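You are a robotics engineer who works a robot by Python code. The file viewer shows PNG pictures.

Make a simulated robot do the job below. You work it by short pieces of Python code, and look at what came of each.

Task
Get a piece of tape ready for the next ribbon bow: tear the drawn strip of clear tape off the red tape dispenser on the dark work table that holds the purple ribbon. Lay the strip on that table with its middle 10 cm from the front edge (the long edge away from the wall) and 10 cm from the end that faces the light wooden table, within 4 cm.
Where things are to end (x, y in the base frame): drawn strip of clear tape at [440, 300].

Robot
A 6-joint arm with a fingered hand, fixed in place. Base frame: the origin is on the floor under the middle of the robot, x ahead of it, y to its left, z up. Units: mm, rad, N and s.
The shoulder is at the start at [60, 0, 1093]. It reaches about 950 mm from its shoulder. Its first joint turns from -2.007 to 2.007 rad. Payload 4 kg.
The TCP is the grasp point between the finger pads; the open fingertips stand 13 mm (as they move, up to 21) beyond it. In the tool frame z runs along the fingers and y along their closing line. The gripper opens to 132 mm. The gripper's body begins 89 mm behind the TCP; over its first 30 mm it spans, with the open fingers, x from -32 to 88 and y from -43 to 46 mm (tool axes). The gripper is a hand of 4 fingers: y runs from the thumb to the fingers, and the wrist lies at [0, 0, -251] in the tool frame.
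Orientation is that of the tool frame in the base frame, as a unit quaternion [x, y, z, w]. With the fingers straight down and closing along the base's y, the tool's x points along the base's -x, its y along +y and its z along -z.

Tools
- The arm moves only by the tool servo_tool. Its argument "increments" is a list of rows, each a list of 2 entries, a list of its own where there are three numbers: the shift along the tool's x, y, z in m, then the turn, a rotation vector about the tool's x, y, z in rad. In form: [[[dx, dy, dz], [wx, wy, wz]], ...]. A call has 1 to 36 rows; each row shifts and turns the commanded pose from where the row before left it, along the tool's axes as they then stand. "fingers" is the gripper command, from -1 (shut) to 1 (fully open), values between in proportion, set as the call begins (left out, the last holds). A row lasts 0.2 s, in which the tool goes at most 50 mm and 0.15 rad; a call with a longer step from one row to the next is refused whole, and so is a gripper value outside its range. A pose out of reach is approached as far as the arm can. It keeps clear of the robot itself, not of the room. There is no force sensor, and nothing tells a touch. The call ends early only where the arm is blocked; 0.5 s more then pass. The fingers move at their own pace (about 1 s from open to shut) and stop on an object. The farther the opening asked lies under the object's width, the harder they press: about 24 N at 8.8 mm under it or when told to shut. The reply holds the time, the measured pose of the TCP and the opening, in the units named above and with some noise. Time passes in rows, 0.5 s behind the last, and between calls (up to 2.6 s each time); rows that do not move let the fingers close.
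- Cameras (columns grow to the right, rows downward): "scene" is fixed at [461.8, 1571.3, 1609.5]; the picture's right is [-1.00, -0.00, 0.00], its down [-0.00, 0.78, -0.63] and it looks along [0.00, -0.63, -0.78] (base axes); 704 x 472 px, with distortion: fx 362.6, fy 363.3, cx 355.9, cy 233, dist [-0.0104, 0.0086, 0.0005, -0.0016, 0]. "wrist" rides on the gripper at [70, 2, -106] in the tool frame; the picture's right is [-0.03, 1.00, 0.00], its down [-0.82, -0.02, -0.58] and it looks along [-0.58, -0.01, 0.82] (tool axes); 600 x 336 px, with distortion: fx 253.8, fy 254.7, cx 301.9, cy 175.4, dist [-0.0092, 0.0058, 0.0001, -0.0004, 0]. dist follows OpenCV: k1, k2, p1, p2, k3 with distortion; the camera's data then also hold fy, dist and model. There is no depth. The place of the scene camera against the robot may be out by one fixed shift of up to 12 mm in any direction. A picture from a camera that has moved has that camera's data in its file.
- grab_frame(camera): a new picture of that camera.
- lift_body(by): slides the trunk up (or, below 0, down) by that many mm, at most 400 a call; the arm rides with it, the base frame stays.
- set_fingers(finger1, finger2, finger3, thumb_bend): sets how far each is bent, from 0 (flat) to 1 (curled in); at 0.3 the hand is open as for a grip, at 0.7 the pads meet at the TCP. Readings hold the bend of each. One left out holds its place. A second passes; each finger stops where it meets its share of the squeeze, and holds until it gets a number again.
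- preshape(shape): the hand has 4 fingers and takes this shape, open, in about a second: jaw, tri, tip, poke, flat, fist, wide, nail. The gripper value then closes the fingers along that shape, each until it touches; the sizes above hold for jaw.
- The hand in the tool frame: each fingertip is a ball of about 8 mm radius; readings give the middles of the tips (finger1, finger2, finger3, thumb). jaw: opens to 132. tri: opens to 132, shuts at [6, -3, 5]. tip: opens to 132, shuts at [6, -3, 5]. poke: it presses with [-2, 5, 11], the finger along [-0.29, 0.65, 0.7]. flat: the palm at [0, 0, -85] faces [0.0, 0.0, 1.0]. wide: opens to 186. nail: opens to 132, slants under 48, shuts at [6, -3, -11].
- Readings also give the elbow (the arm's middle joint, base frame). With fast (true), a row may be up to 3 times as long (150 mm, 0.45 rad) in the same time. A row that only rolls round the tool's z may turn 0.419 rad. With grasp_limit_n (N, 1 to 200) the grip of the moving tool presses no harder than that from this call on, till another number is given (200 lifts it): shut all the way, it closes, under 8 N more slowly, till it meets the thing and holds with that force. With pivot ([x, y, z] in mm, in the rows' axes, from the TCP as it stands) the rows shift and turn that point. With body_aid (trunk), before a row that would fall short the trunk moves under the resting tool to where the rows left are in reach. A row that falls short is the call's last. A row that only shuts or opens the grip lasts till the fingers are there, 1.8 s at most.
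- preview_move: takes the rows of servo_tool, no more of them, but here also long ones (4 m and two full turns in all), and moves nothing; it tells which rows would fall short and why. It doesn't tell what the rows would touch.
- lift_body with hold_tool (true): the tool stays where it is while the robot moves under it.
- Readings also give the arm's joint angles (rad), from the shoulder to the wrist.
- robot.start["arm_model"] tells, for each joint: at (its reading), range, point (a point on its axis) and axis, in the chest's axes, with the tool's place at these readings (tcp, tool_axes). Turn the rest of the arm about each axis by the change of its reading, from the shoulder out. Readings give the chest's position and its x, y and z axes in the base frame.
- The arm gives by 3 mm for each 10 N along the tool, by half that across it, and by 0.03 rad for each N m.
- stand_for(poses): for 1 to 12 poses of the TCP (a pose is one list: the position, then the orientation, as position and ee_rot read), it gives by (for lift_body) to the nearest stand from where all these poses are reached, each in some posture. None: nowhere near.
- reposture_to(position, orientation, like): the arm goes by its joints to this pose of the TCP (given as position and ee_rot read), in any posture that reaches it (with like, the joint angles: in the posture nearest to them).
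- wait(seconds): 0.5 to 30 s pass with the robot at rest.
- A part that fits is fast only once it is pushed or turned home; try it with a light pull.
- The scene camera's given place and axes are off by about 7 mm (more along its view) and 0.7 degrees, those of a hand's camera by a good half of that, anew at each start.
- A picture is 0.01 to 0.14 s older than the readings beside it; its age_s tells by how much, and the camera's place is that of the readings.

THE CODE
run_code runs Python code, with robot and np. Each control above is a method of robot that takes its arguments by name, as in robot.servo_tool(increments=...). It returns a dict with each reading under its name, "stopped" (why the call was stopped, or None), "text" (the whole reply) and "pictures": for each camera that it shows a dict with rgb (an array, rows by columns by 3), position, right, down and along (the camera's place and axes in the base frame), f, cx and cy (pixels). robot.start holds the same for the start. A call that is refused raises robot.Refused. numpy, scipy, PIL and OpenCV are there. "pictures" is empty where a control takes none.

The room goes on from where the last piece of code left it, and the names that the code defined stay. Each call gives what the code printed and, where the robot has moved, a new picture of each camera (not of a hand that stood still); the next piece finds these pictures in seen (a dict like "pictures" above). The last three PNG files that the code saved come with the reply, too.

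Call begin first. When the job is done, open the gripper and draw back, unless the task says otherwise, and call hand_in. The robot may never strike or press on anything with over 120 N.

Request:
begin()

```text
The code runs in /workdir/runs/start0.
time: 0.0
position: [361.4, 271.2, 930.8]
ee_rot: [0.0, 1.0, 0.001, 0.0]
width: 132.1
shape: jaw
bend: [0.3, 0.3, 0.3, 0.3]
fingertips: [[17.6, 74.5, 5.2], [-18.3, 73.2, 5.5], [-18.3, -74.2, 4.9], [18.2, -73.6, 4.7]]
joint angles: [-0.735, 0.492, 0.0, 2.1, 0.0, 0.548, -0.836]
elbow: [219.8, 147.8, 1421.0]
trunk travel left (down, up): [-800.0, 190.0]
chest position: [0.4, -0.2, 1093.8]
chest axes: [[1.0, -0.0002, 0.0], [0.0002, 1.0, 0.0], [0.0, 0.0, 1.0]]
at 0 s; pictures: scene, wrist
```

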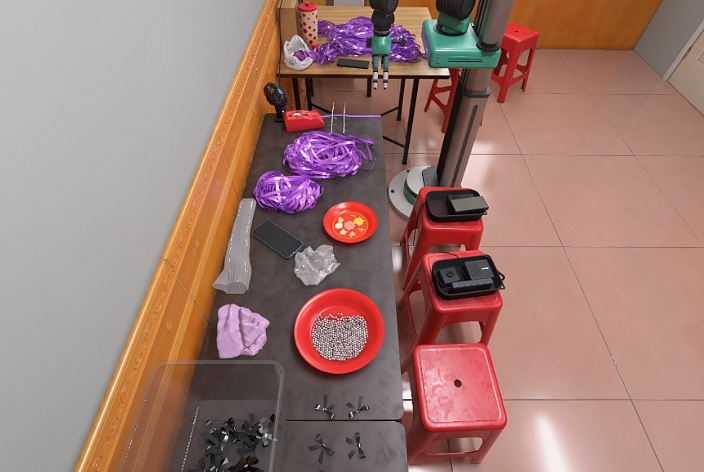

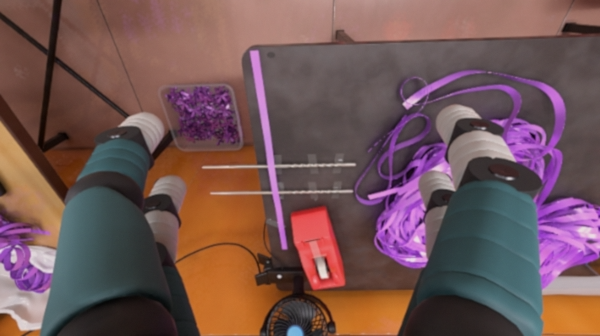

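```python
from PIL import Image
import cv2
print(robot.start.keys())
for k,v in robot.start.items():
    if k not in('pictures','text'): print(k,v)
for c,p in robot.start['pictures'].items():
    print(c,{k:v for k,v in p.items() if k!='rgb'})
def crop(p,box,s,name):
    im=Image.fromarray(p['rgb'].astype(np.uint8)).crop(box)
    im=im.resize((im.width*s,im.height*s),Image.BICUBIC); im.save(name)
P0=robot.start['pictures']
crop(P0['scene'],(240,60,420,200),6,'a.png')
crop(P0['wrist'],(220,130,400,310),6,'b.png')
```

```text
dict_keys(['stopped', 'text', 'time', 'position', 'ee_rot', 'width', 'shape', 'bend', 'fingertips', 'joint angles', 'elbow', 'trunk travel left (down, up)', 'chest position', 'chest axes', 'pictures', 'arm_model'])
stopped None
time 0.0
position [361.4, 271.2, 930.8]
ee_rot [0.0, 1.0, 0.001, 0.0]
width 132.1
shape jaw
bend [0.3, 0.3, 0.3, 0.3]
fingertips [[17.6, 74.5, 5.2], [-18.3, 73.2, 5.5], [-18.3, -74.2, 4.9], [18.2, -73.6, 4.7]]
joint angles [-0.735, 0.492, 0.0, 2.1, 0.0, 0.548, -0.836]
elbow [219.8, 147.8, 1421.0]
trunk travel left (down, up) [-800.0, 190.0]
chest position [0.4, -0.2, 1093.8]
chest axes [[1.0, -0.0002, 0.0], [0.0002, 1.0, 0.0], [0.0, 0.0, 1.0]]
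arm_model {'at': [-0.73409, 0.49288, 0.0, 2.10015, 0.0, 0.54856, -0.83654], 'range': [[-1.95477, 1.95477], [-0.31416, 2.70526], [0.0, 0.0], [0.03491, 2.56563], [-2.86234, 2.86234], [-2.00713, 2.00713], [-3.00197, 3.00197]], 'point': [[60.0, 0.0, -100.0], [60.0, 0.0, 0.0], [101.1, 37.1, 103.0], [221.3, 145.6, 325.8], [282.1, 200.4, 263.3], [361.1, 271.7, 89.1], [361.1, 271.7, 19.1]], 'axis': [[0.0, 0.0, -1.0], [-0.6699, 0.7424, 0.0], [0.0, 0.0, 0.0], [-0.6699, 0.7424, 0.0], [0.3871, 0.3493, -0.8533], [-0.6699, 0.7424, 0.0], [0.0, 0.0, -1.0]], 'slides': [False, False, False, False, False, False, False], 'tcp': [361.1, 271.7, -162.2], 'tool_axes': [[-1.0, 0.0001, 0.0], [0.0001, 1.0, 0.0], [0.0, 0.0, -1.0]]}
scene {'position': array([ 461.8, 1571.3, 1609.5]), 'right': array([-1.    , -0.0042,  0.    ]), 'down': array([-0.0033,  0.7767, -0.6299]), 'along': array([ 0.0027, -0.6299, -0.7767]), 'f': 362.6, 'cx': 355.9, 'cy': 233.0, 'fy': 363.3, 'dist': array([-0.0104,  0.0086,  0.0005, -0.0016,  0.    ]), 'model': 'radial', 'age_s': 0.047}
wrist {'position': array([ 291.4,  273.9, 1037.4]), 'right': array([ 0.0265,  0.9997, -0.0016]), 'down': array([ 0.8162, -0.0207,  0.5775]), 'along': array([ 0.5773, -0.0166, -0.8164]), 'f': 253.8, 'cx': 301.9, 'cy': 175.4, 'fy': 254.7, 'dist': array([-0.0092,  0.0058,  0.0001, -0.0004,  0.    ]), 'model': 'radial', 'age_s': 0.016}
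at 0 s; pictures: a.png, b.png
```

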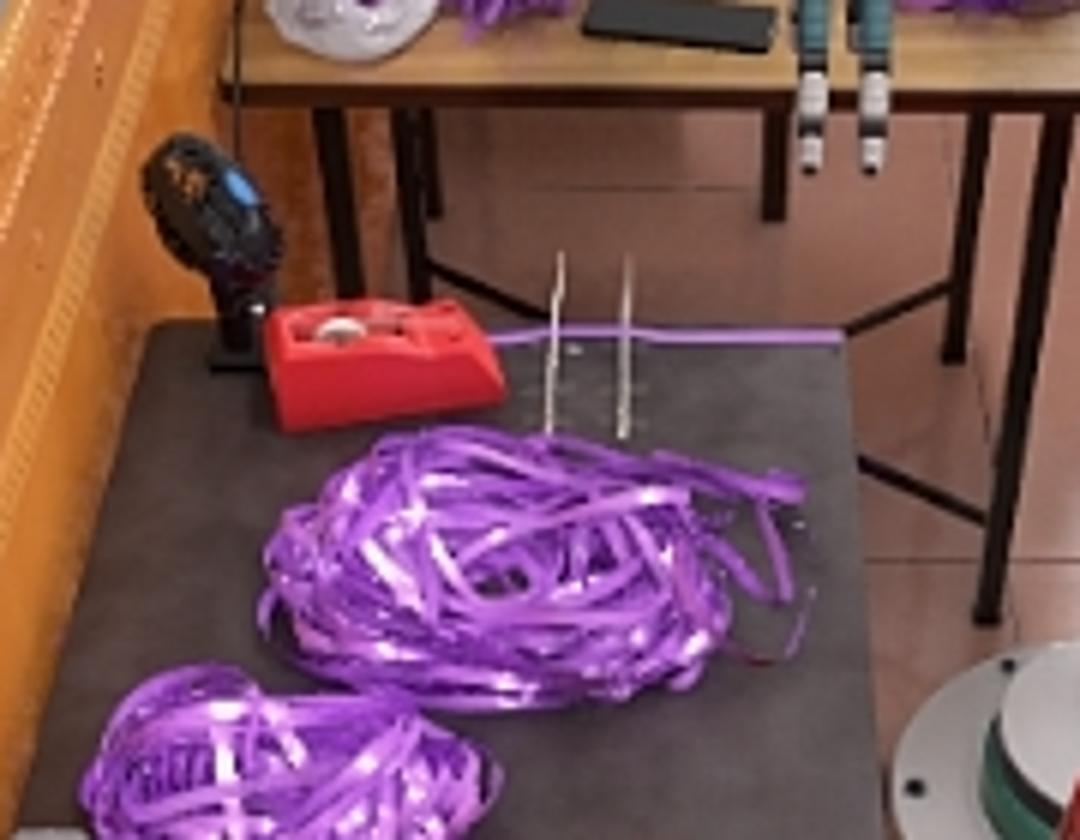

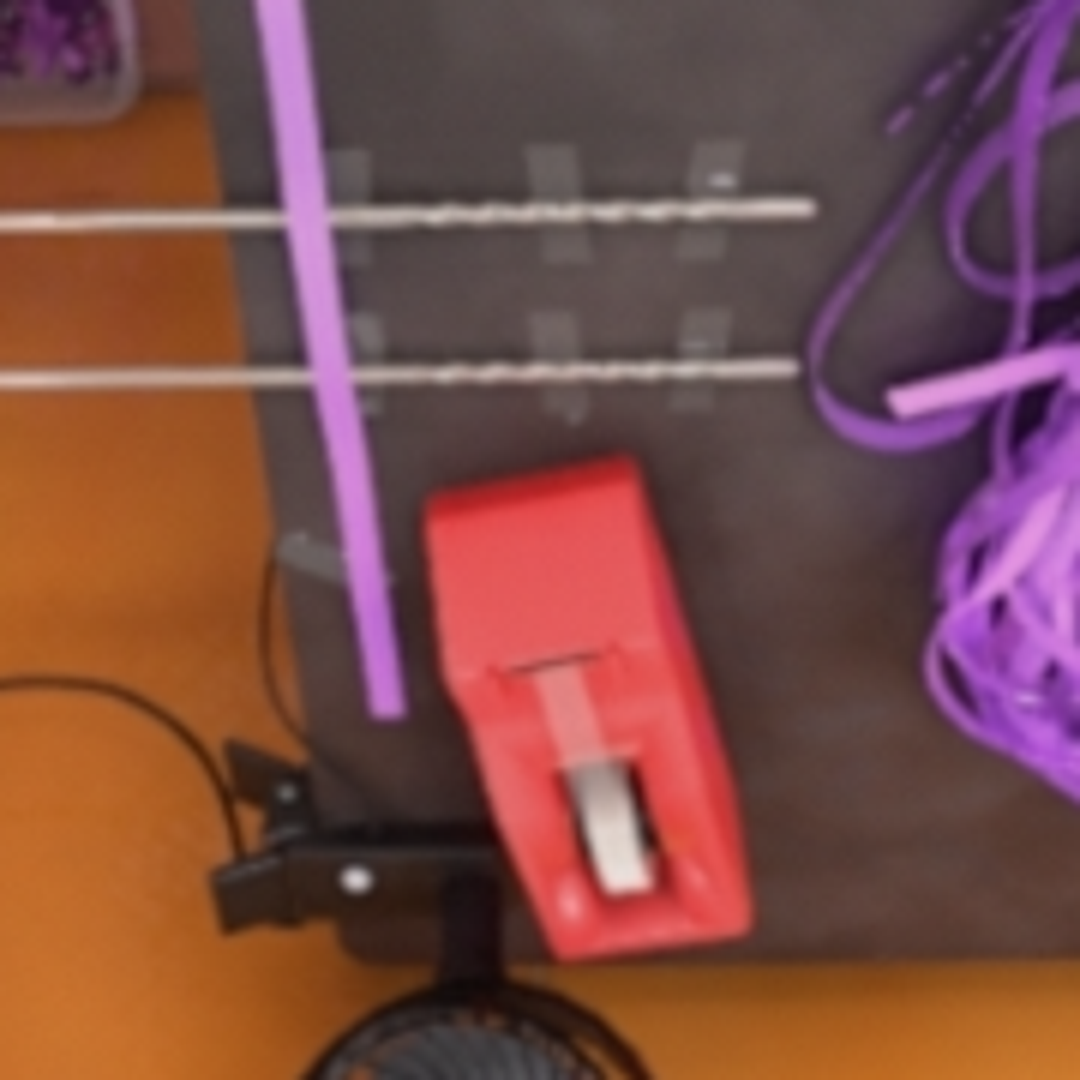

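```python
from scipy.spatial.transform import Rotation as Rot
def ray(p,u,v):
    K=np.array([[p['f'],0,p['cx']],[0,p['fy'],p['cy']],[0,0,1]])
    x,y=cv2.undistortPoints(np.array([[[u,v]]],float),K,np.array(p['dist']))[0,0]
    d=x*np.array(p['right'])+y*np.array(p['down'])+np.array(p['along'])
    return np.array(p['position'],float),d/np.linalg.norm(d)
def onz(p,u,v,z):
    o,d=ray(p,u,v); return o+d*(z-o[2])/d[2]
def tri(*obs):
    A=np.zeros((3,3));b=np.zeros(3);rs=[]
    for p,u,v in obs:
        o,d=ray(p,u,v);M=np.eye(3)-np.outer(d,d);A+=M;b+=M@o;rs.append((o,M))
    X=np.linalg.solve(A,b)
    return X.round(1),[round(float(np.linalg.norm(M@(X-o))),1) for o,M in rs]
def proj(p,X):
    X=np.atleast_2d(np.array(X,float))-np.array(p['position'])
    c=np.stack([X@p['right'],X@p['down'],X@p['along']],1)
    K=np.array([[p['f'],0,p['cx']],[0,p['fy'],p['cy']],[0,0,1]])
    return cv2.projectPoints(c,np.zeros(3),np.zeros(3),K,np.array(p['dist']))[0].reshape(-1,2)
S=P0['scene'];W=P0['wrist']
def sc(x,y):return (S,240+x/6-.5,60+y/6-.5)
def wr(x,y):return (W,220+x/6-.5,130+y/6-.5)
print('rod1 end',tri(sc(624,437),wr(815,207)))
print('rod2 end',tri(sc(549,433),wr(797,368)))
print('rod1 tip',tri(sc(629,255),(W,202,167)))
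print('ribbon end',tri(sc(840,337),(W,254,51)))
print('disp front bottom',tri(sc(508,400),wr(635,458)))
print('roll',tri(sc(340,322),wr(612,830)))
```

```text
rod1 end (array([506.6, 343.5, 726.7]), [12.2, 12.2])
rod2 end (array([557.1, 343.1, 727.8]), [12.7, 12.7])
rod1 tip (array([511. , 109.4, 717.8]), [11.7, 11.7])
ribbon end (array([354. , 215.2, 724. ]), [13.4, 13.4])
disp front bottom (array([589. , 301.3, 724.8]), [11.4, 11.4])
roll (array([697.9, 292.3, 773.1]), [15.3, 15.3])
at 0 s; pictures: none, as the robot has not moved
```

```python
state={'pos':np.array(robot.start['position']),'q':np.array(robot.start['ee_rot']),'r':robot.start}
cmd={'pos':np.array(robot.start['position'],float),'R':Rot.from_quat(robot.start['ee_rot'])}
def upd(r):
    state['pos']=np.array(r['position']);state['q']=np.array(r['ee_rot']);state['r']=r
    return r
def rows_to(p0,R0,p1,R1,step=30,astep=0.12,n=None):
    dR=(R0.inv()*R1).as_rotvec()
    if n is None: n=int(max(1,np.ceil(np.linalg.norm(p1-p0)/step),np.ceil(np.linalg.norm(dR)/astep)))
    rows=[];R=R0
    for i in range(n):
        d=R.inv().apply((p1-p0)/n)/1000
        rows.append([d.tolist(),(dR/n).tolist()]);R=R*Rot.from_rotvec(dR/n)
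    return rows
def show(r):
    print('t',r['time'],'pos',r['position'],'q',r['ee_rot'],'w',r['width'],'stop',r['stopped'],'J',r['joint angles'])
def go(p,R=None,step=30,astep=0.12,quiet=False,**kw):
    p0=state['pos'].astype(float);R0=Rot.from_quat(state['q'])
    if R is None:R=cmd['R']
    p=np.array(p,float)
    rows=rows_to(p0,R0,p,R,step,astep)
    while rows:
        r=upd(robot.servo_tool(increments=rows[:36],**kw));rows=rows[36:]
        if r['stopped']:break
    cmd['pos']=p;cmd['R']=R
    if not quiet:show(r)
    return r
Rdown=Rot.from_quat([0,1,0,0])
r=go([500,280,900],Rdown)
print(r['text'])
views={}
def grab(name,cam='wrist'):
    r=robot.grab_frame(camera=cam);views[name]=r['pictures'][cam];return views[name]
p=grab('v1')
crop(p,(200,60,420,280),5,'a.png')
```

```text
t 1.6 pos [499.8, 281.1, 900.2] q [0.0, 1.0, 0.001, -0.001] w 132.1 stop None J [-0.569, 0.756, 0.0, 1.66, 0.0, 0.728, -1.002]
time: 1.6
position: [499.8, 281.1, 900.2]
ee_rot: [0.0, 1.0, 0.001, -0.001]
width: 132.1
shape: jaw
bend: [0.3, 0.3, 0.3, 0.3]
fingertips: [[17.6, 74.5, 5.2], [-18.3, 73.2, 5.5], [-18.3, -74.2, 4.9], [18.2, -73.6, 4.7]]
joint angles: [-0.569, 0.756, 0.0, 1.66, 0.0, 0.728, -1.002]
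elbow: [306.3, 161.6, 1348.2]
joints allow a turn about the tool's z of: [4.014, -1.92]
trunk travel left (down, up): [-800.0, 190.0]
chest position: [0.5, -0.2, 1093.8]
chest axes: [[1.0, 0.0, -0.0001], [0.0, 1.0, 0.0], [0.0001, 0.0, 1.0]]
at 2 s; pictures: scene, wrist, a.png
```

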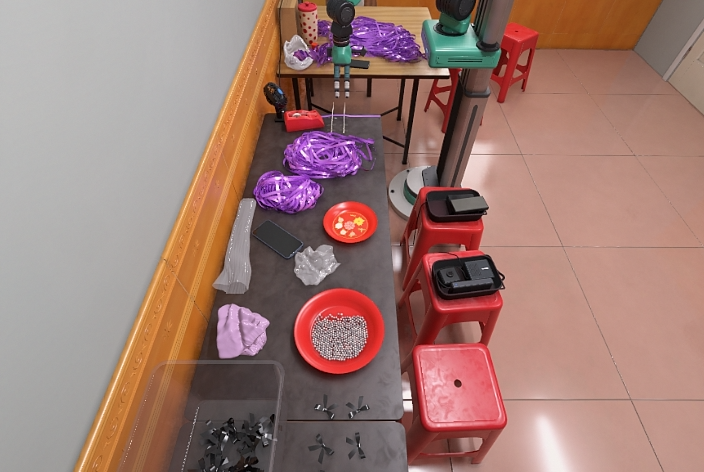

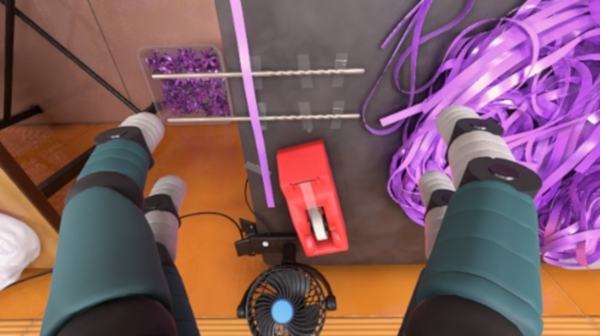

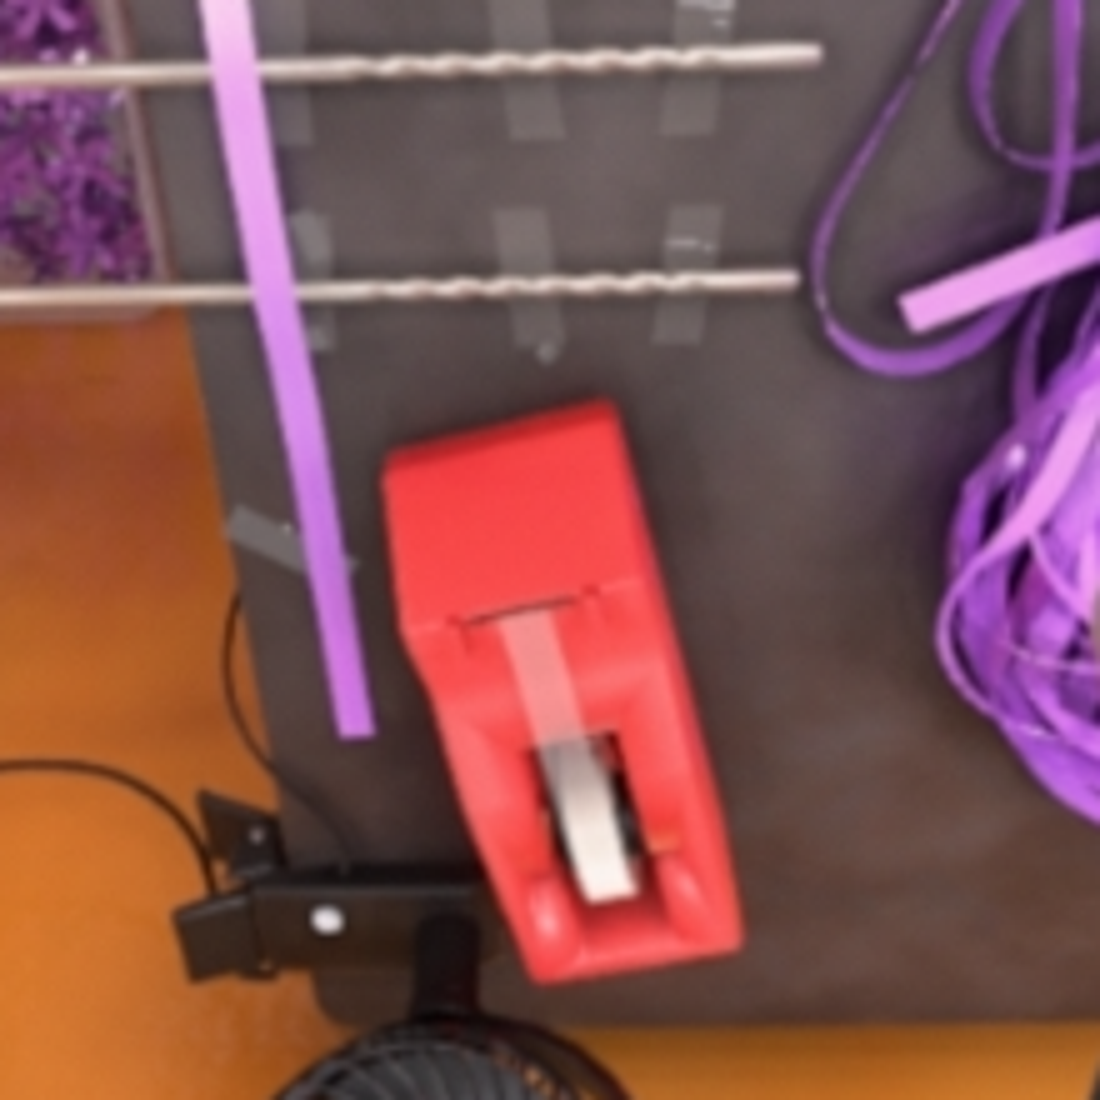

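```python
V1=views['v1']
def v1(x,y):return (V1,200+x/5-.5,60+y/5-.5)
print('rod1 end',tri(v1(820,52),wr(815,207)))
print('rod2 end',tri(v1(797,278),wr(797,368)))
print('ribbon end',tri(v1(357,738),wr(389,717)))
print('disp front bottom R',tri(v1(612,400),wr(635,458)))
print('disp front bottom L',tri(v1(385,462),wr(425,498)))
print('cutter L',tri(v1(467,625),wr(508,670)))
print('cutter R',tri(v1(579,601),wr(597,656)))
print('roll back',tri(v1(612,898),wr(627,890)))
print('back L',tri(v1(537,982),wr(560,958)))
print('back R',tri(v1(742,947),wr(750,932)))
print('fan centre',tri((V1,282,312),(W,295,333)))
print('screw',tri(v1(327,919),wr(356,879)))
r=go([590,280,870],Rdown)
p=grab('v2')
crop(p,(200,40,420,260),5,'a.png')
```

```text
rod1 end (array([495.3, 346.3, 722.9]), [0.3, 0.3])
rod2 end (array([545.2, 346.4, 723.5]), [0.2, 0.2])
ribbon end (array([691.4, 228.5, 717.4]), [0.2, 0.2])
disp front bottom R (array([575.7, 304. , 723.7]), [0.6, 0.6])
disp front bottom L (array([595.4, 245.1, 717.2]), [0.3, 0.3])
cutter L (array([611.9, 267.8, 766.3]), [0.9, 0.9])
cutter R (array([604.2, 292.8, 768.5]), [0.6, 0.6])
roll back (array([698. , 302.1, 776. ]), [0.3, 0.3])
back L (array([731.8, 281.8, 776.9]), [0.2, 0.2])
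back R (array([715.4, 338.6, 779.2]), [0.2, 0.2])
fan centre (array([767.9, 248.2, 836.5]), [1.1, 1.1])
screw (array([753.3, 214.4, 734.9]), [0.0, 0.0])
t 2.8 pos [589.2, 278.5, 871.6] q [0.0, 1.0, 0.0, -0.002] w 132.1 stop None J [-0.483, 0.97, 0.0, 1.283, 0.002, 0.894, -1.089]
at 3 s; pictures: scene, wrist, a.png
```

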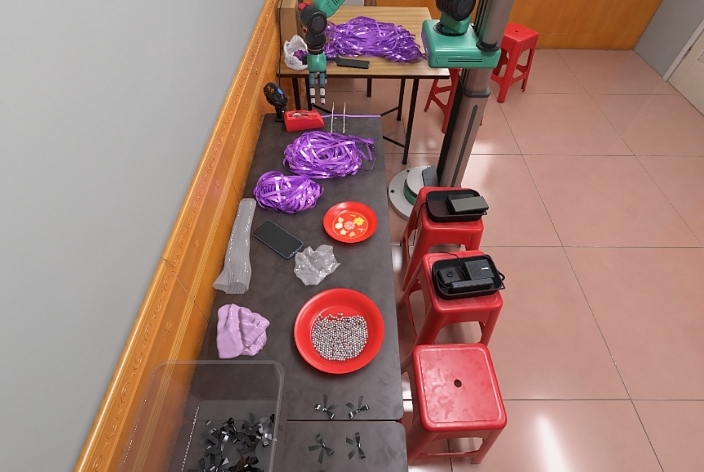

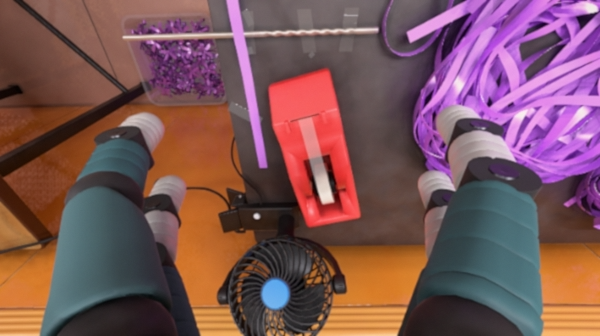

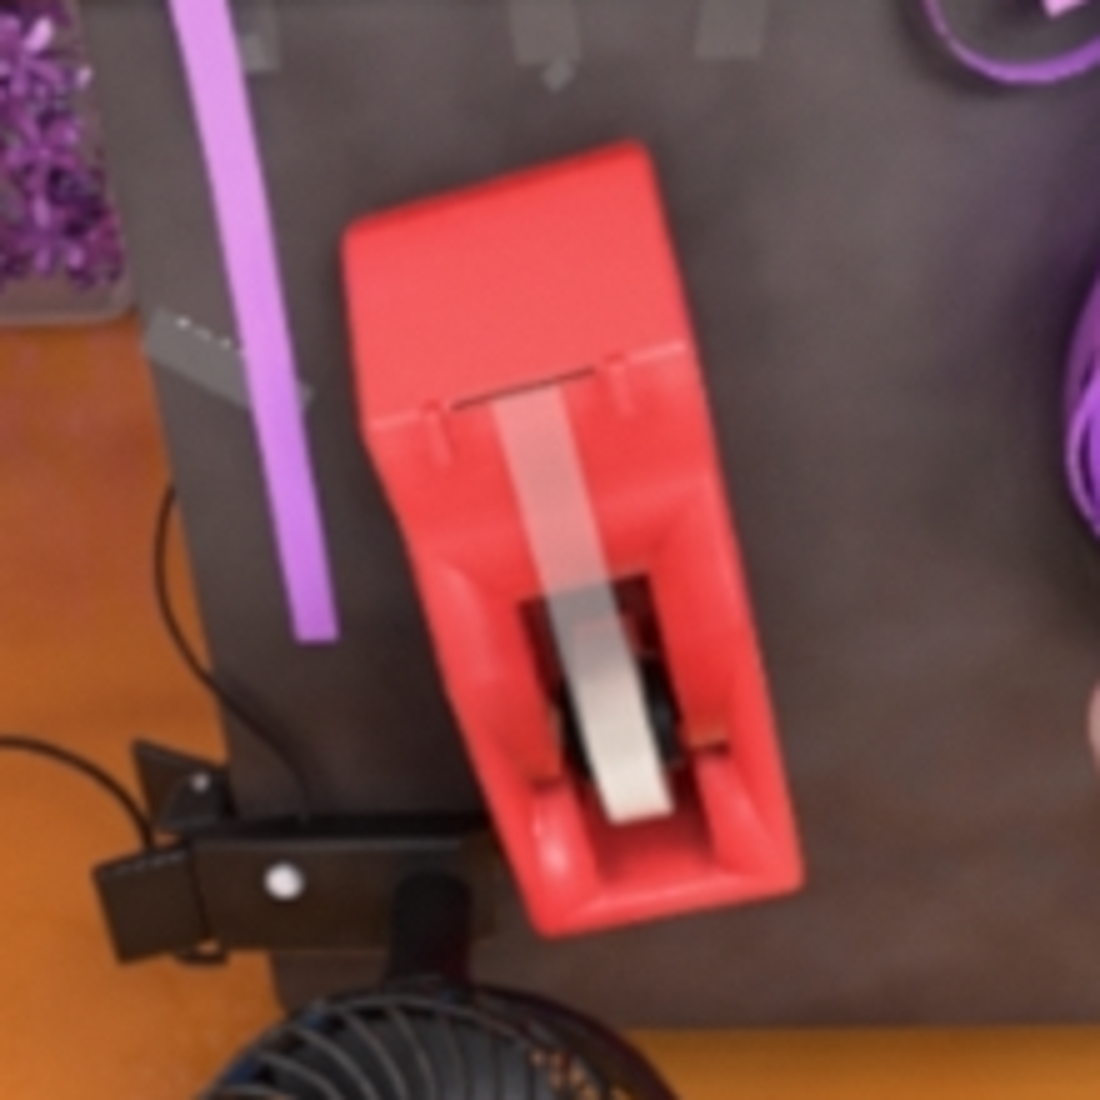

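```python
V2=views['v2']
def v2(x,y):return (V2,200+x/5-.5,40+y/5-.5)
print('cutter L',tri(v1(467,625),wr(508,670),v2(452,408)))
print('cutter R',tri(v1(579,601),wr(597,656),v2(594,372)))
print('tape L',tri(v1(498,622),v2(492,402)))
print('tape R',tri(v1(552,609),v2(561,385)))
print('ribbon end',tri(v1(357,738),wr(389,717),v2(317,640)))
print('back L',tri(v1(537,982),wr(560,958),v2(545,936)))
print('back R',tri(v1(742,947),wr(750,932),v2(802,885)))
print('fan centre',tri((V1,282,312),(V2,275.5,293)))
def Ryaw(deg,tilt=0):
    # yaw about base z ; tilt>0: fingers lean toward the camera's looking direction (tool -x)
    return Rot.from_euler('z',deg,degrees=True)*Rdown*Rot.from_euler('y',-tilt,degrees=True)
R=Ryaw(-75,25);print(R.as_matrix().round(2))
rows=rows_to(state['pos'],Rot.from_quat(state['q']),np.array([600,380,900.]),R)
print(robot.preview_move(increments=rows)['text'])
```

```text
cutter L (array([610.3, 267.2, 768. ]), [0.4, 1.5, 1.3])
cutter R (array([604. , 292.1, 768.7]), [1.3, 0.1, 1.4])
tape L (array([608.2, 273.7, 770.6]), [0.7, 0.7])
tape R (array([606.3, 286. , 768.5]), [1.0, 1.0])
ribbon end (array([689.8, 228.1, 719. ]), [0.5, 0.8, 1.2])
back L (array([734. , 281.5, 775.5]), [0.2, 0.5, 0.6])
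back R (array([718.9, 338.5, 776.6]), [0.5, 0.9, 1.3])
fan centre (array([731.1, 250.8, 855.6]), [0.2, 0.2])
[[-0.23  0.97  0.11]
 [ 0.88  0.26 -0.41]
 [-0.42 -0.   -0.91]]
would fall short: row 12 (row 12: the arm is stretched; short by 7.0 mm and 0.087 rad; no clear posture reaches the last pose from here; it does with the tool turned by [0.227, -0.122, 0.087] rad about the base axes; with body_aid the robot looks for a place from which the rows are in reach)
fingertips at the last pose, as now bent (base frame): [[669.0, 414.0, 886.0], [677.0, 382.0, 902.0], [534.0, 344.0, 901.0], [526.0, 376.0, 885.0]]
at 3 s; pictures: scene, wrist
```

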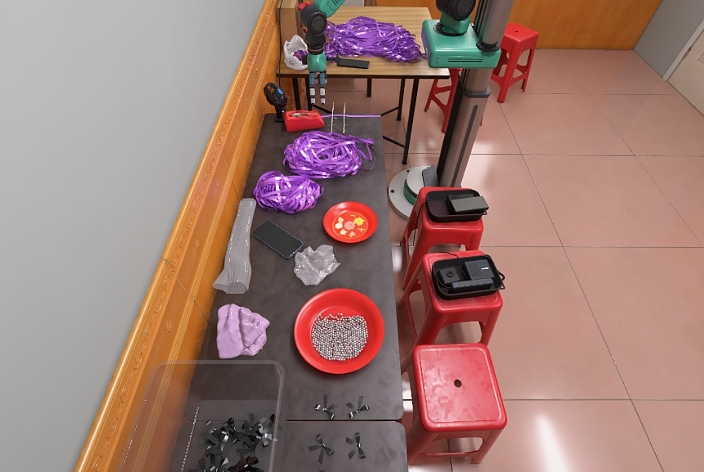

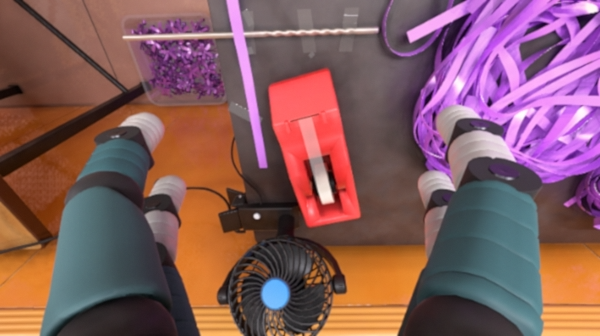

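```python
def prev(p,R):
    rows=rows_to(state['pos'],Rot.from_quat(state['q']),np.array(p,float),R,step=50,astep=.15)
    print(robot.preview_move(increments=rows)['text'])
r=go([540,230,890],Rdown)
R=Ryaw(70,25);print(R.as_matrix().round(2))
prev([570,180,830],R)
```

```text
t 3.9 pos [540.2, 230.8, 888.3] q [0.0, 1.0, -0.002, 0.004] w 132.1 stop None J [-0.45, 0.796, 0.0, 1.62, -0.009, 0.723, -1.114]
[[-0.31 -0.94  0.14]
 [-0.85  0.34  0.4 ]
 [-0.42  0.   -0.91]]
would fall short: row 8, 9 (row 8: joint 6 at its end (1 is at the shoulder); short by 10.0 mm and 0.157 rad; another posture of the arm reaches the last pose; with body_aid the robot looks for a place from which the rows are in reach)
fingertips at the last pose, as now bent (base frame): [[496.0, 192.0, 818.0], [507.0, 223.0, 833.0], [646.0, 172.0, 833.0], [635.0, 141.0, 818.0]]
at 4 s; pictures: scene, wrist
```

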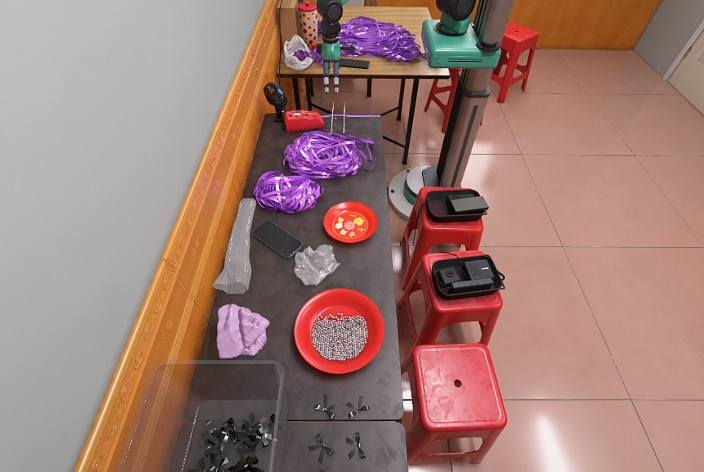

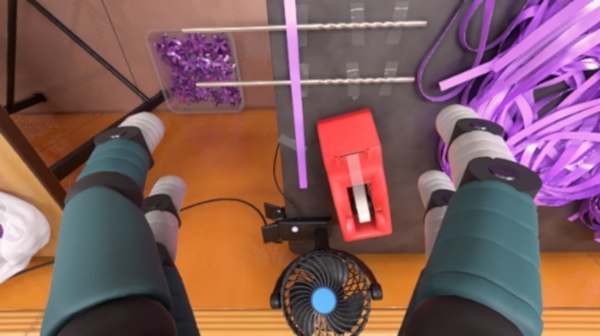

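```python
views['v3']=seen['wrist']
for p,y,t in [([580,190,820],70,10),([580,190,820],55,20),([590,190,810],80,5),([580,200,820],50,25),([590,350,850],-75,10),([590,340,850],-60,15)]:
    print(p,y,t);prev(p,Ryaw(y,t))
```

```text
[580, 190, 820] 70 10
every row is in reach
fingertips at the last pose, as now bent (base frame): [[505.0, 199.0, 812.0], [517.0, 233.0, 818.0], [656.0, 182.0, 818.0], [644.0, 149.0, 812.0]]
[580, 190, 820] 55 20
would fall short: row 7 (row 7: joint 6 at its end (1 is at the shoulder); short by 3.0 mm and 0.035 rad; another posture of the arm reaches the last pose; with body_aid the robot looks for a place from which the rows are in reach)
fingertips at the last pose, as now bent (base frame): [[511.0, 220.0, 809.0], [530.0, 248.0, 821.0], [652.0, 163.0, 821.0], [632.0, 135.0, 809.0]]
[590, 190, 810] 80 5
every row is in reach
fingertips at the last pose, as now bent (base frame): [[514.0, 186.0, 803.0], [521.0, 221.0, 806.0], [666.0, 195.0, 806.0], [660.0, 160.0, 803.0]]
[580, 200, 820] 50 25
would fall short: row 7 (row 7: joint 6 at its end (1 is at the shoulder); short by 13.0 mm and 0.14 rad; another posture of the arm reaches the last pose; with body_aid the robot looks for a place from which the rows are in reach)
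fingertips at the last pose, as now bent (base frame): [[515.0, 237.0, 808.0], [536.0, 262.0, 823.0], [649.0, 166.0, 823.0], [628.0, 141.0, 807.0]]
[590, 350, 850] -75 10
every row is in reach
fingertips at the last pose, as now bent (base frame): [[658.0, 386.0, 842.0], [667.0, 351.0, 848.0], [524.0, 313.0, 848.0], [515.0, 347.0, 842.0]]
[590, 340, 850] -60 15
every row is in reach
fingertips at the last pose, as now bent (base frame): [[647.0, 391.0, 840.0], [664.0, 361.0, 849.0], [536.0, 287.0, 850.0], [518.0, 317.0, 840.0]]
at 4 s; pictures: scene, wrist
```

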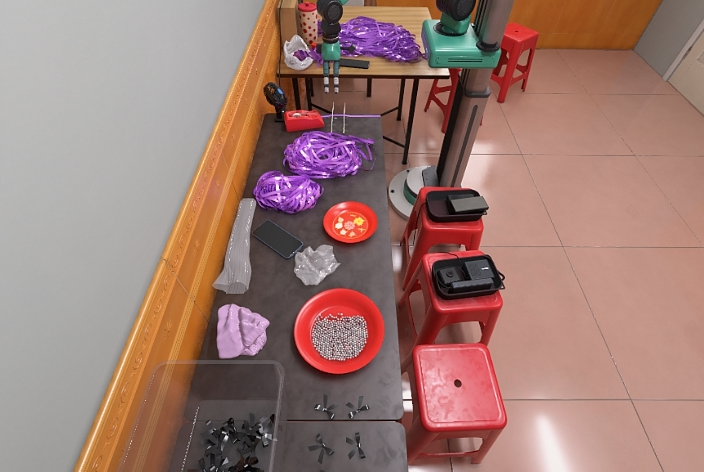

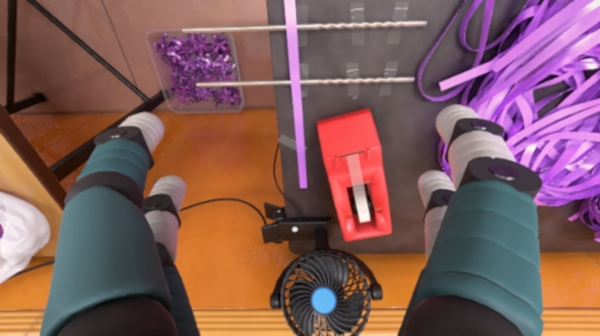

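```python
r=go([560,180,850],Ryaw(70,10))
r=go([585,180,780],Ryaw(70,10))
p=grab('v4')
c=proj(p,[650,290,770])[0];print(c)
def cropc(p,X,h,s,name):
    c=proj(p,X)[0].round().astype(int)
    box=(c[0]-h,c[1]-h,c[0]+h,c[1]+h);crop(p,box,s,name);print(name,'box',box,'s',s)
    return lambda x,y:(p,box[0]+x/s-.5,box[1]+y/s-.5)
v4=cropc(p,[650,290,770],90,6,'a.png')
```

```text
t 6.6 pos [561.6, 180.7, 850.2] q [-0.572, 0.815, 0.052, 0.07] w 132.1 stop None J [-0.278, 0.826, 0.0, 1.742, 0.305, 0.494, -2.78]
t 7.7 pos [583.8, 177.8, 778.5] q [-0.572, 0.815, 0.049, 0.072] w 132.1 stop None J [-0.264, 1.004, 0.0, 1.632, 0.349, 0.426, -2.843]
[278.41965162 265.71131229]
a.png box (np.int64(188), np.int64(176), np.int64(368), np.int64(356)) s 6
at 8 s; pictures: scene, wrist, a.png
```

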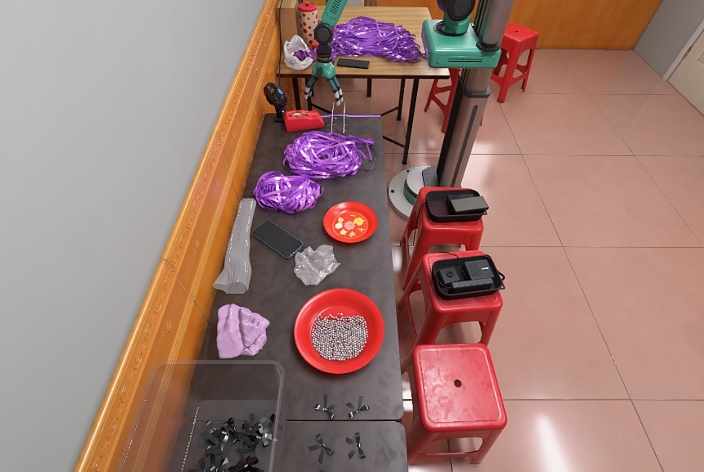

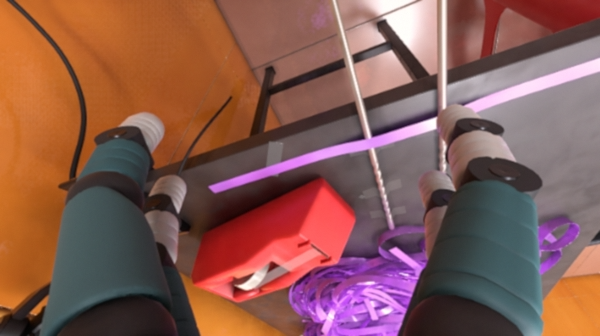

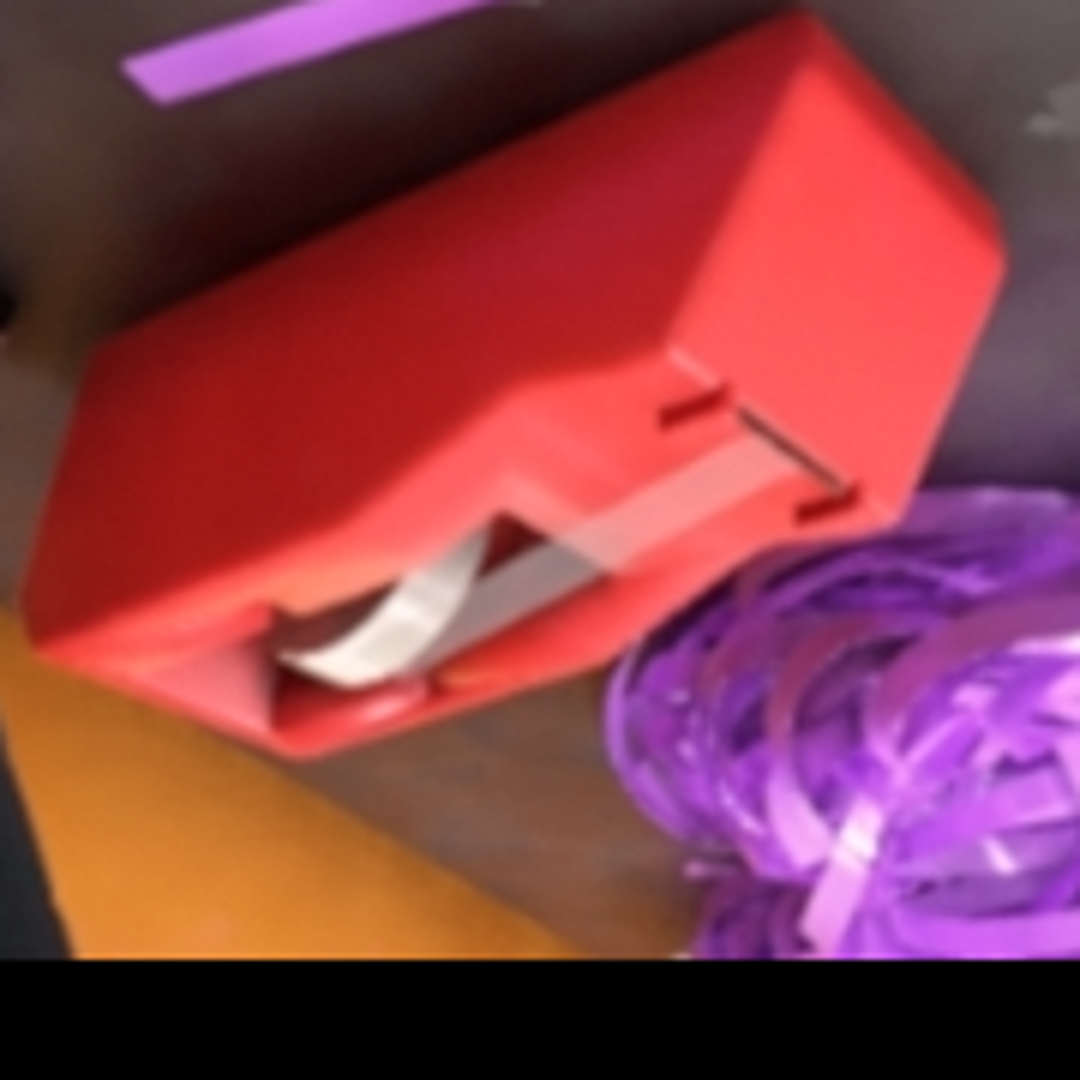

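```python
V3=views['v3'];V4=views['v4']
v3=cropc(V3,[650,290,770],70,8,'b.png')
print('cutter L',tri(v1(467,625),v2(452,408),v4(738,408)))
print('cutter R',tri(v1(579,601),v2(594,372),v4(843,488)))
print('tape L',tri(v1(498,622),v2(492,402),v4(752,428)))
print('tape R',tri(v1(552,609),v2(561,385),v4(803,470)))
print('top front L',tri(v2(367,430),v4(668,346)))
print('top front R',tri(v2(690,345),v4(895,523)))
print('dip L',tri(v2(405,530),v4(515,388)))
print('well front L',tri(v2(518,603),v4(503,510)))
print('well front R',tri(v2(648,573),v4(612,575)))
print('shoulder L',tri(v2(447,690),v4(340,520)))
print('back L',tri(v2(545,936),v4(30,650)))
print('back R',tri(v2(802,885),v4(305,757)))
print('ribbon end',tri(v1(357,738),v2(317,640),v4(141,85)))
print('bottom front L',tri(v2(345,228),v4(800,8)))
```

```text
b.png box (np.int64(288), np.int64(117), np.int64(428), np.int64(257)) s 8
cutter L (array([610.6, 266.4, 768.6]), [0.6, 0.8, 0.7])
cutter R (array([604.2, 292. , 768.9]), [1.4, 1.4, 0.6])
tape L (array([610.6, 273.6, 767.5]), [0.8, 1.3, 1.2])
tape R (array([607.4, 286.1, 767.9]), [1.2, 1.4, 1.4])
top front L (array([614.4, 250.5, 767.8]), [0.3, 0.3])
top front R (array([600.6, 307. , 768. ]), [0.8, 0.8])
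dip L (array([637. , 255.3, 765.5]), [1.4, 1.4])
well front L (array([649.5, 276.5, 771. ]), [0.7, 0.7])
well front R (array([643.4, 301.1, 771.2]), [0.7, 0.7])
shoulder L (array([666.4, 262.1, 775.8]), [0.9, 0.9])
back L (array([732.9, 280.9, 777. ]), [0.2, 0.2])
back R (array([718.3, 337.1, 777.1]), [0.2, 0.2])
ribbon end (array([691. , 227.5, 718.2]), [0.9, 0.9, 0.6])
bottom front L (array([591.9, 243.9, 722.7]), [0.6, 0.6])
at 8 s; pictures: b.png
```

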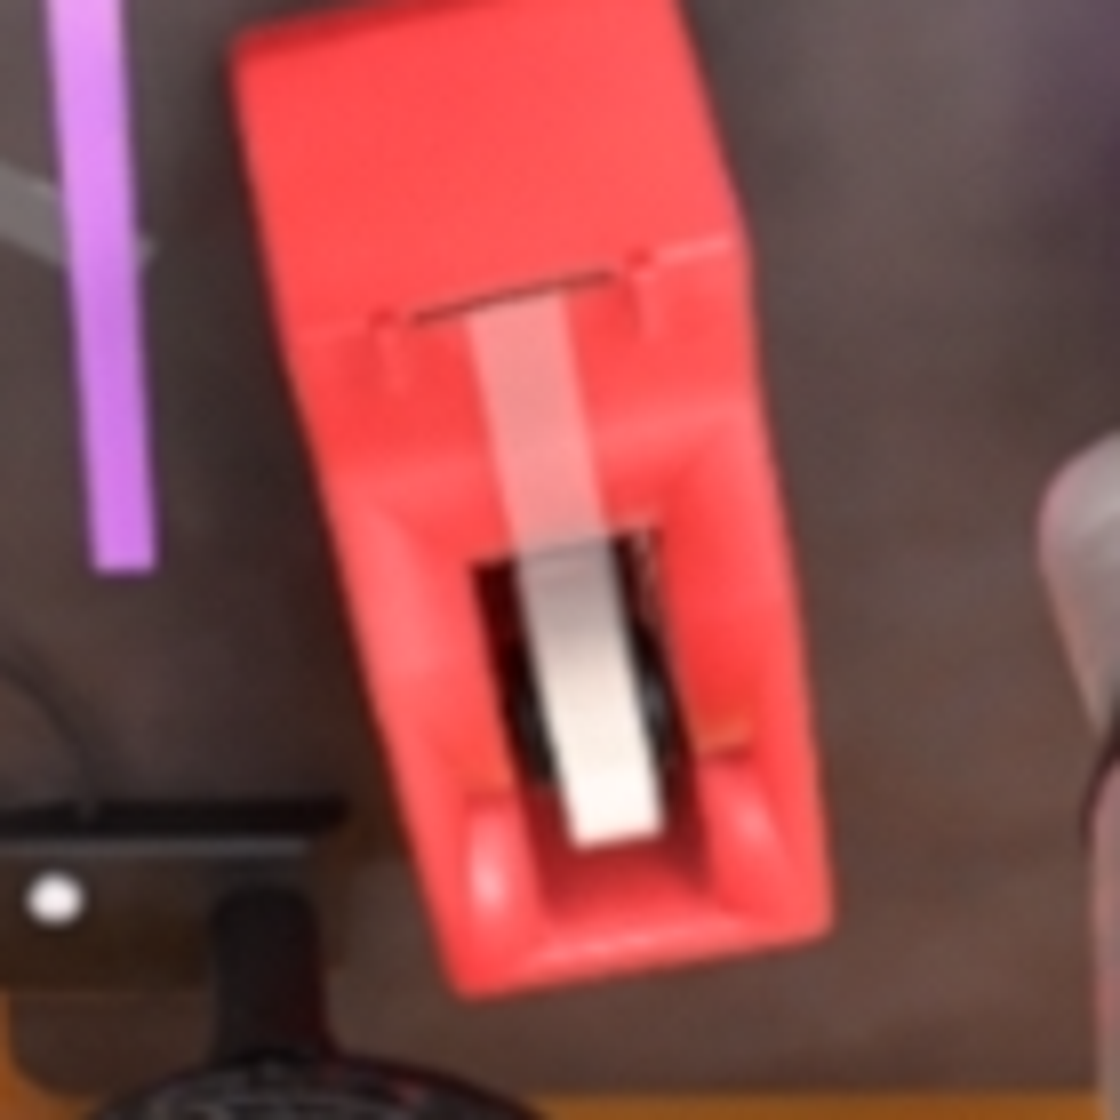

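```python
def plane(a,b):
    o,d1=ray(*a);_,d2=ray(*b);n=np.cross(d1,d2);n/=np.linalg.norm(n);return n,n@o
def hit(pl,a):
    o,d=ray(*a);return (o+d*(pl[1]-pl[0]@o)/(pl[0]@d)).round(1)
for nm,(pa,pb),pts in [('L v2',(v2(492,402),v2(542,590)),[v4(752,428),v4(650,486),v4(553,540),v4(470,583)]),
                       ('L v3',(v3(465,318),v3(518,555)),[v4(752,428),v4(650,486),v4(553,540),v4(470,583)]),
                       ('R v2',(v2(561,385),v2(610,578)),[v4(803,470),v4(710,522),v4(622,570),v4(500,632),v4(400,680),v4(350,688)]),
                       ('R v3',(v3(563,295),v3(612,535)),[v4(803,470),v4(710,522),v4(622,570),v4(500,632),v4(400,680),v4(350,688)])]:
    pl=plane(pa,pb);print(nm,[hit(pl,a).tolist() for a in pts])
# second side view, closer
r=go([590,225,810],Ryaw(85,5))
p=grab('v5');v5=cropc(p,[650,290,770],100,5,'a.png')
```

```text
L v2 [[611.7, 273.4, 768.0], [628.1, 277.4, 771.4], [644.5, 281.4, 774.6], [659.1, 284.8, 776.9]]
L v3 [[611.8, 273.8, 767.8], [628.4, 278.2, 771.0], [645.0, 282.5, 774.0], [660.0, 286.4, 776.1]]
R v2 [[608.5, 285.6, 768.9], [623.9, 289.4, 772.0], [639.0, 293.3, 774.8], [661.1, 298.8, 778.4], [680.3, 303.5, 781.0], [690.7, 305.9, 780.0]]
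R v3 [[608.7, 286.3, 768.5], [624.2, 290.3, 771.5], [639.5, 294.4, 774.3], [661.9, 300.4, 777.6], [681.6, 305.6, 780.1], [692.5, 308.8, 778.7]]
t 8.8 pos [587.5, 224.7, 812.2] q [-0.673, 0.739, 0.026, 0.031] w 132.1 stop None J [-0.372, 0.995, 0.0, 1.475, 0.12, 0.635, -2.773]
a.png box (np.int64(135), np.int64(104), np.int64(335), np.int64(304)) s 5
at 9 s; pictures: scene, wrist, a.png
```

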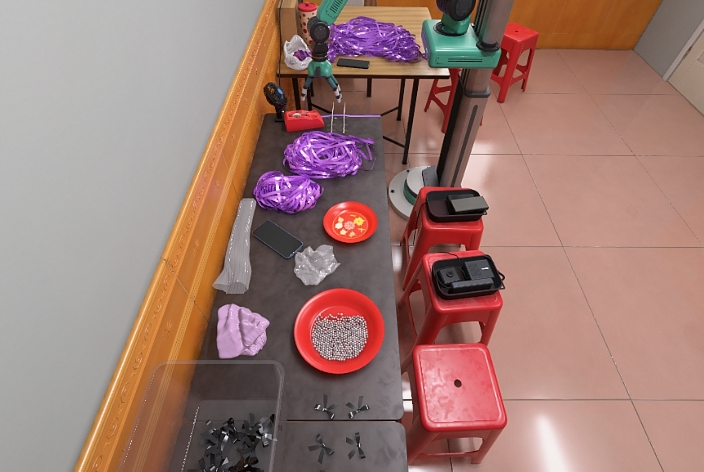

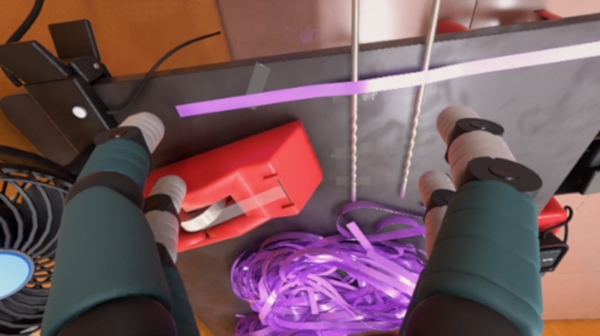

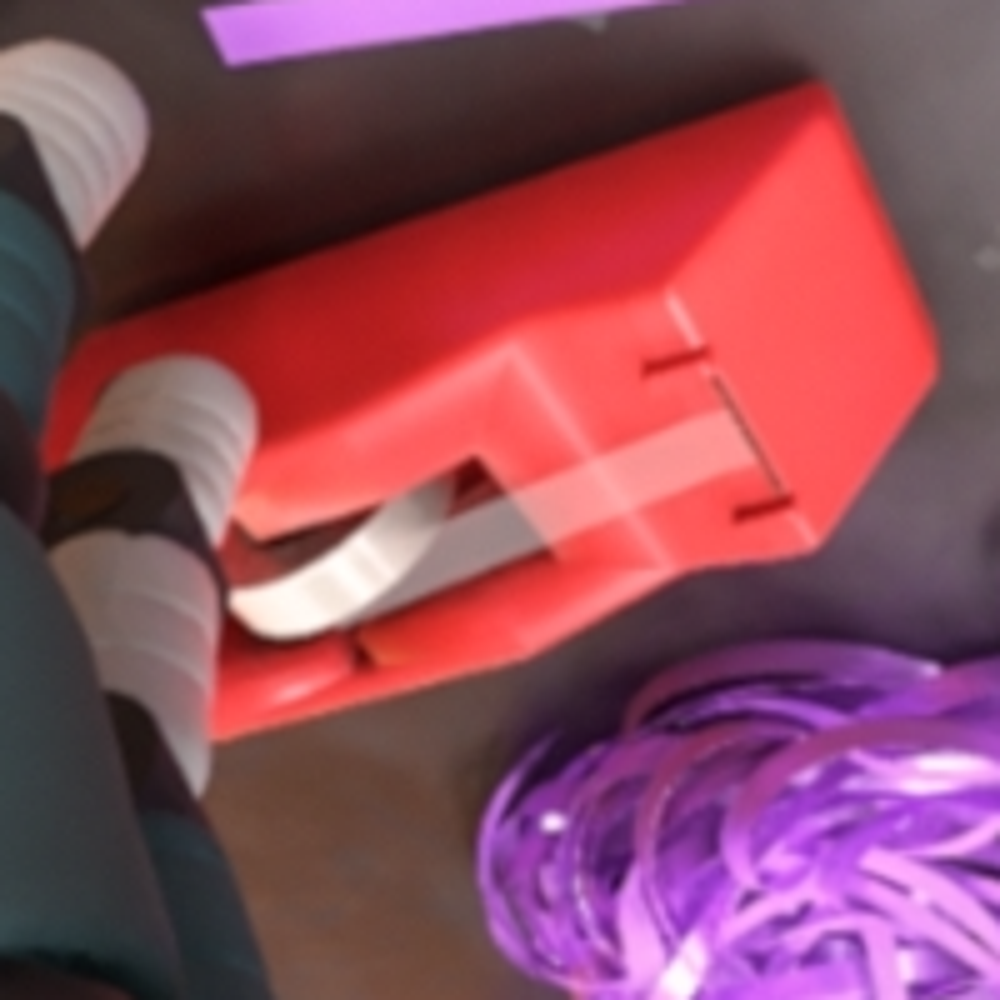

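```python
ang=np.radians(14.3);ea=np.array([np.cos(ang),np.sin(ang),0]);eb=np.array([-np.sin(ang),np.cos(ang),0]);O=np.array([608,279.3,0])
def loc(X):
    X=np.array(X)-O;return np.array([X@ea,X@eb,X[2]]).round(1)
def glob(s,t,z):return O+s*ea+t*eb+np.array([0,0,z])
def T(n,*o):
    X,e=tri(*o);print(n,X,'loc',loc(X),e)
T('cutter L',v2(452,408),v3(412,322),v4(738,408),v5(713,376))
T('cutter R',v2(594,372),v3(612,277),v4(843,488),v5(781,490))
T('top front L',v2(367,430),v4(668,346),v5(667,293))
T('top front R',v2(690,345),v3(745,238),v4(895,523),v5(815,548))
T('dip L',v2(405,530),v4(515,388),v5(505,328))
T('dip R',v2(718,465),v3(755,390),v4(770,545),v5(690,572))
T('well front L',v2(518,603),v3(471,566),v4(503,510),v5(477,456))
T('well front R',v2(648,573),v3(661,527),v4(612,575),v5(556,555))
T('shoulder R',v4(600,665),v5(525,657),v2(755,620))
T('rib L back',v2(443,462),v3(396,390),v4(660,420),v5(643,368))
T('rib R back',v2(625,412),v3(652,335),v4(797,517),v5(733,515))
for nm,(pa,pb),pts in [('L v2',(v2(492,402),v2(542,590)),[v5(722,408),v5(590,461),v5(508,495),v5(450,520)]),
                       ('R v2',(v2(561,385),v2(610,578)),[v5(757,462),v5(630,512),v5(548,546),v5(380,613),v5(320,635)])]:
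    pl=plane(pa,pb);print(nm,[loc(hit(pl,a)).tolist() for a in pts])
r=go([540,220,880],Ryaw(60,0))
r=go([480,260,860],Ryaw(14.3,0))
r=upd(robot.preshape(shape='tip'));print(r['text'])
```

```text
cutter L [610.6 266.4 769.3] loc [-7.000e-01 -1.310e+01  7.693e+02] [1.0, 0.5, 0.5, 1.3]
cutter R [604.1 291.2 769.9] loc [ -0.8  12.5 769.9] [0.8, 0.5, 0.4, 1.0]
top front L [614.7 251.  768.4] loc [-5.000e-01 -2.910e+01  7.684e+02] [0.9, 0.7, 1.3]
top front R [600.7 307.9 767.8] loc [ -0.   29.5 767.8] [1.1, 1.1, 0.8, 1.1]
dip L [638.4 255.9 766. ] loc [ 23.7 -30.2 766. ] [2.9, 0.4, 2.8]
dip R [623.7 314.  765.6] loc [ 23.8  29.7 765.6] [0.4, 0.4, 1.0, 1.0]
well front L [649.6 276.8 771.3] loc [ 39.7 -12.7 771.3] [1.0, 0.5, 0.6, 1.1]
well front R [643.8 301.9 770.8] loc [ 40.3  13.1 770.8] [1.1, 0.9, 0.7, 0.7]
shoulder R [653.4 321.4 775.6] loc [ 54.4  29.6 775.6] [1.4, 1.1, 2.4]
rib L back [620.8 264.4 769.5] loc [  8.7 -17.6 769.5] [1.1, 0.6, 0.5, 0.8]
rib R back [612.6 297.  769.6] loc [  8.8  16.  769.6] [1.7, 0.7, 0.6, 1.0]
L v2 [[1.7, -6.3, 770.0], [23.5, -6.7, 773.9], [37.2, -6.8, 776.5], [46.9, -6.9, 778.6]]
R v2 [[1.3, 6.1, 770.1], [23.1, 6.0, 773.6], [37.4, 5.8, 776.2], [67.4, 5.7, 781.3], [78.4, 5.7, 782.7]]
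t 10.0 pos [541.9, 220.3, 879.4] q [-0.499, 0.866, 0.005, 0.002] w 132.1 stop None J [-0.422, 0.806, 0.0, 1.637, 0.016, 0.695, -2.206]
t 11.9 pos [481.3, 259.6, 860.5] q [-0.126, 0.992, -0.002, 0.0] w 132.1 stop None J [-0.555, 0.78, 0.0, 1.791, -0.007, 0.569, -1.26]
time: 12.8
position: [481.4, 259.8, 860.3]
ee_rot: [-0.127, 0.992, -0.002, 0.0]
width: 132.1
shape: tip
bend: [0.3, 0.3, 0.3, 0.3]
fingertips: [[17.6, 74.5, 5.2], [-18.3, 73.2, 5.5], [-18.3, -74.2, 4.9], [18.2, -73.6, 4.7]]
joint angles: [-0.555, 0.782, 0.0, 1.789, -0.005, 0.569, -1.265]
elbow: [317.9, 159.7, 1340.8]
trunk travel left (down, up): [-800.0, 190.0]
chest position: [0.4, -0.2, 1093.8]
chest axes: [[1.0, 0.0, 0.0], [0.0, 1.0, 0.0], [0.0, 0.0, 1.0]]
at 13 s; pictures: scene, wrist
```

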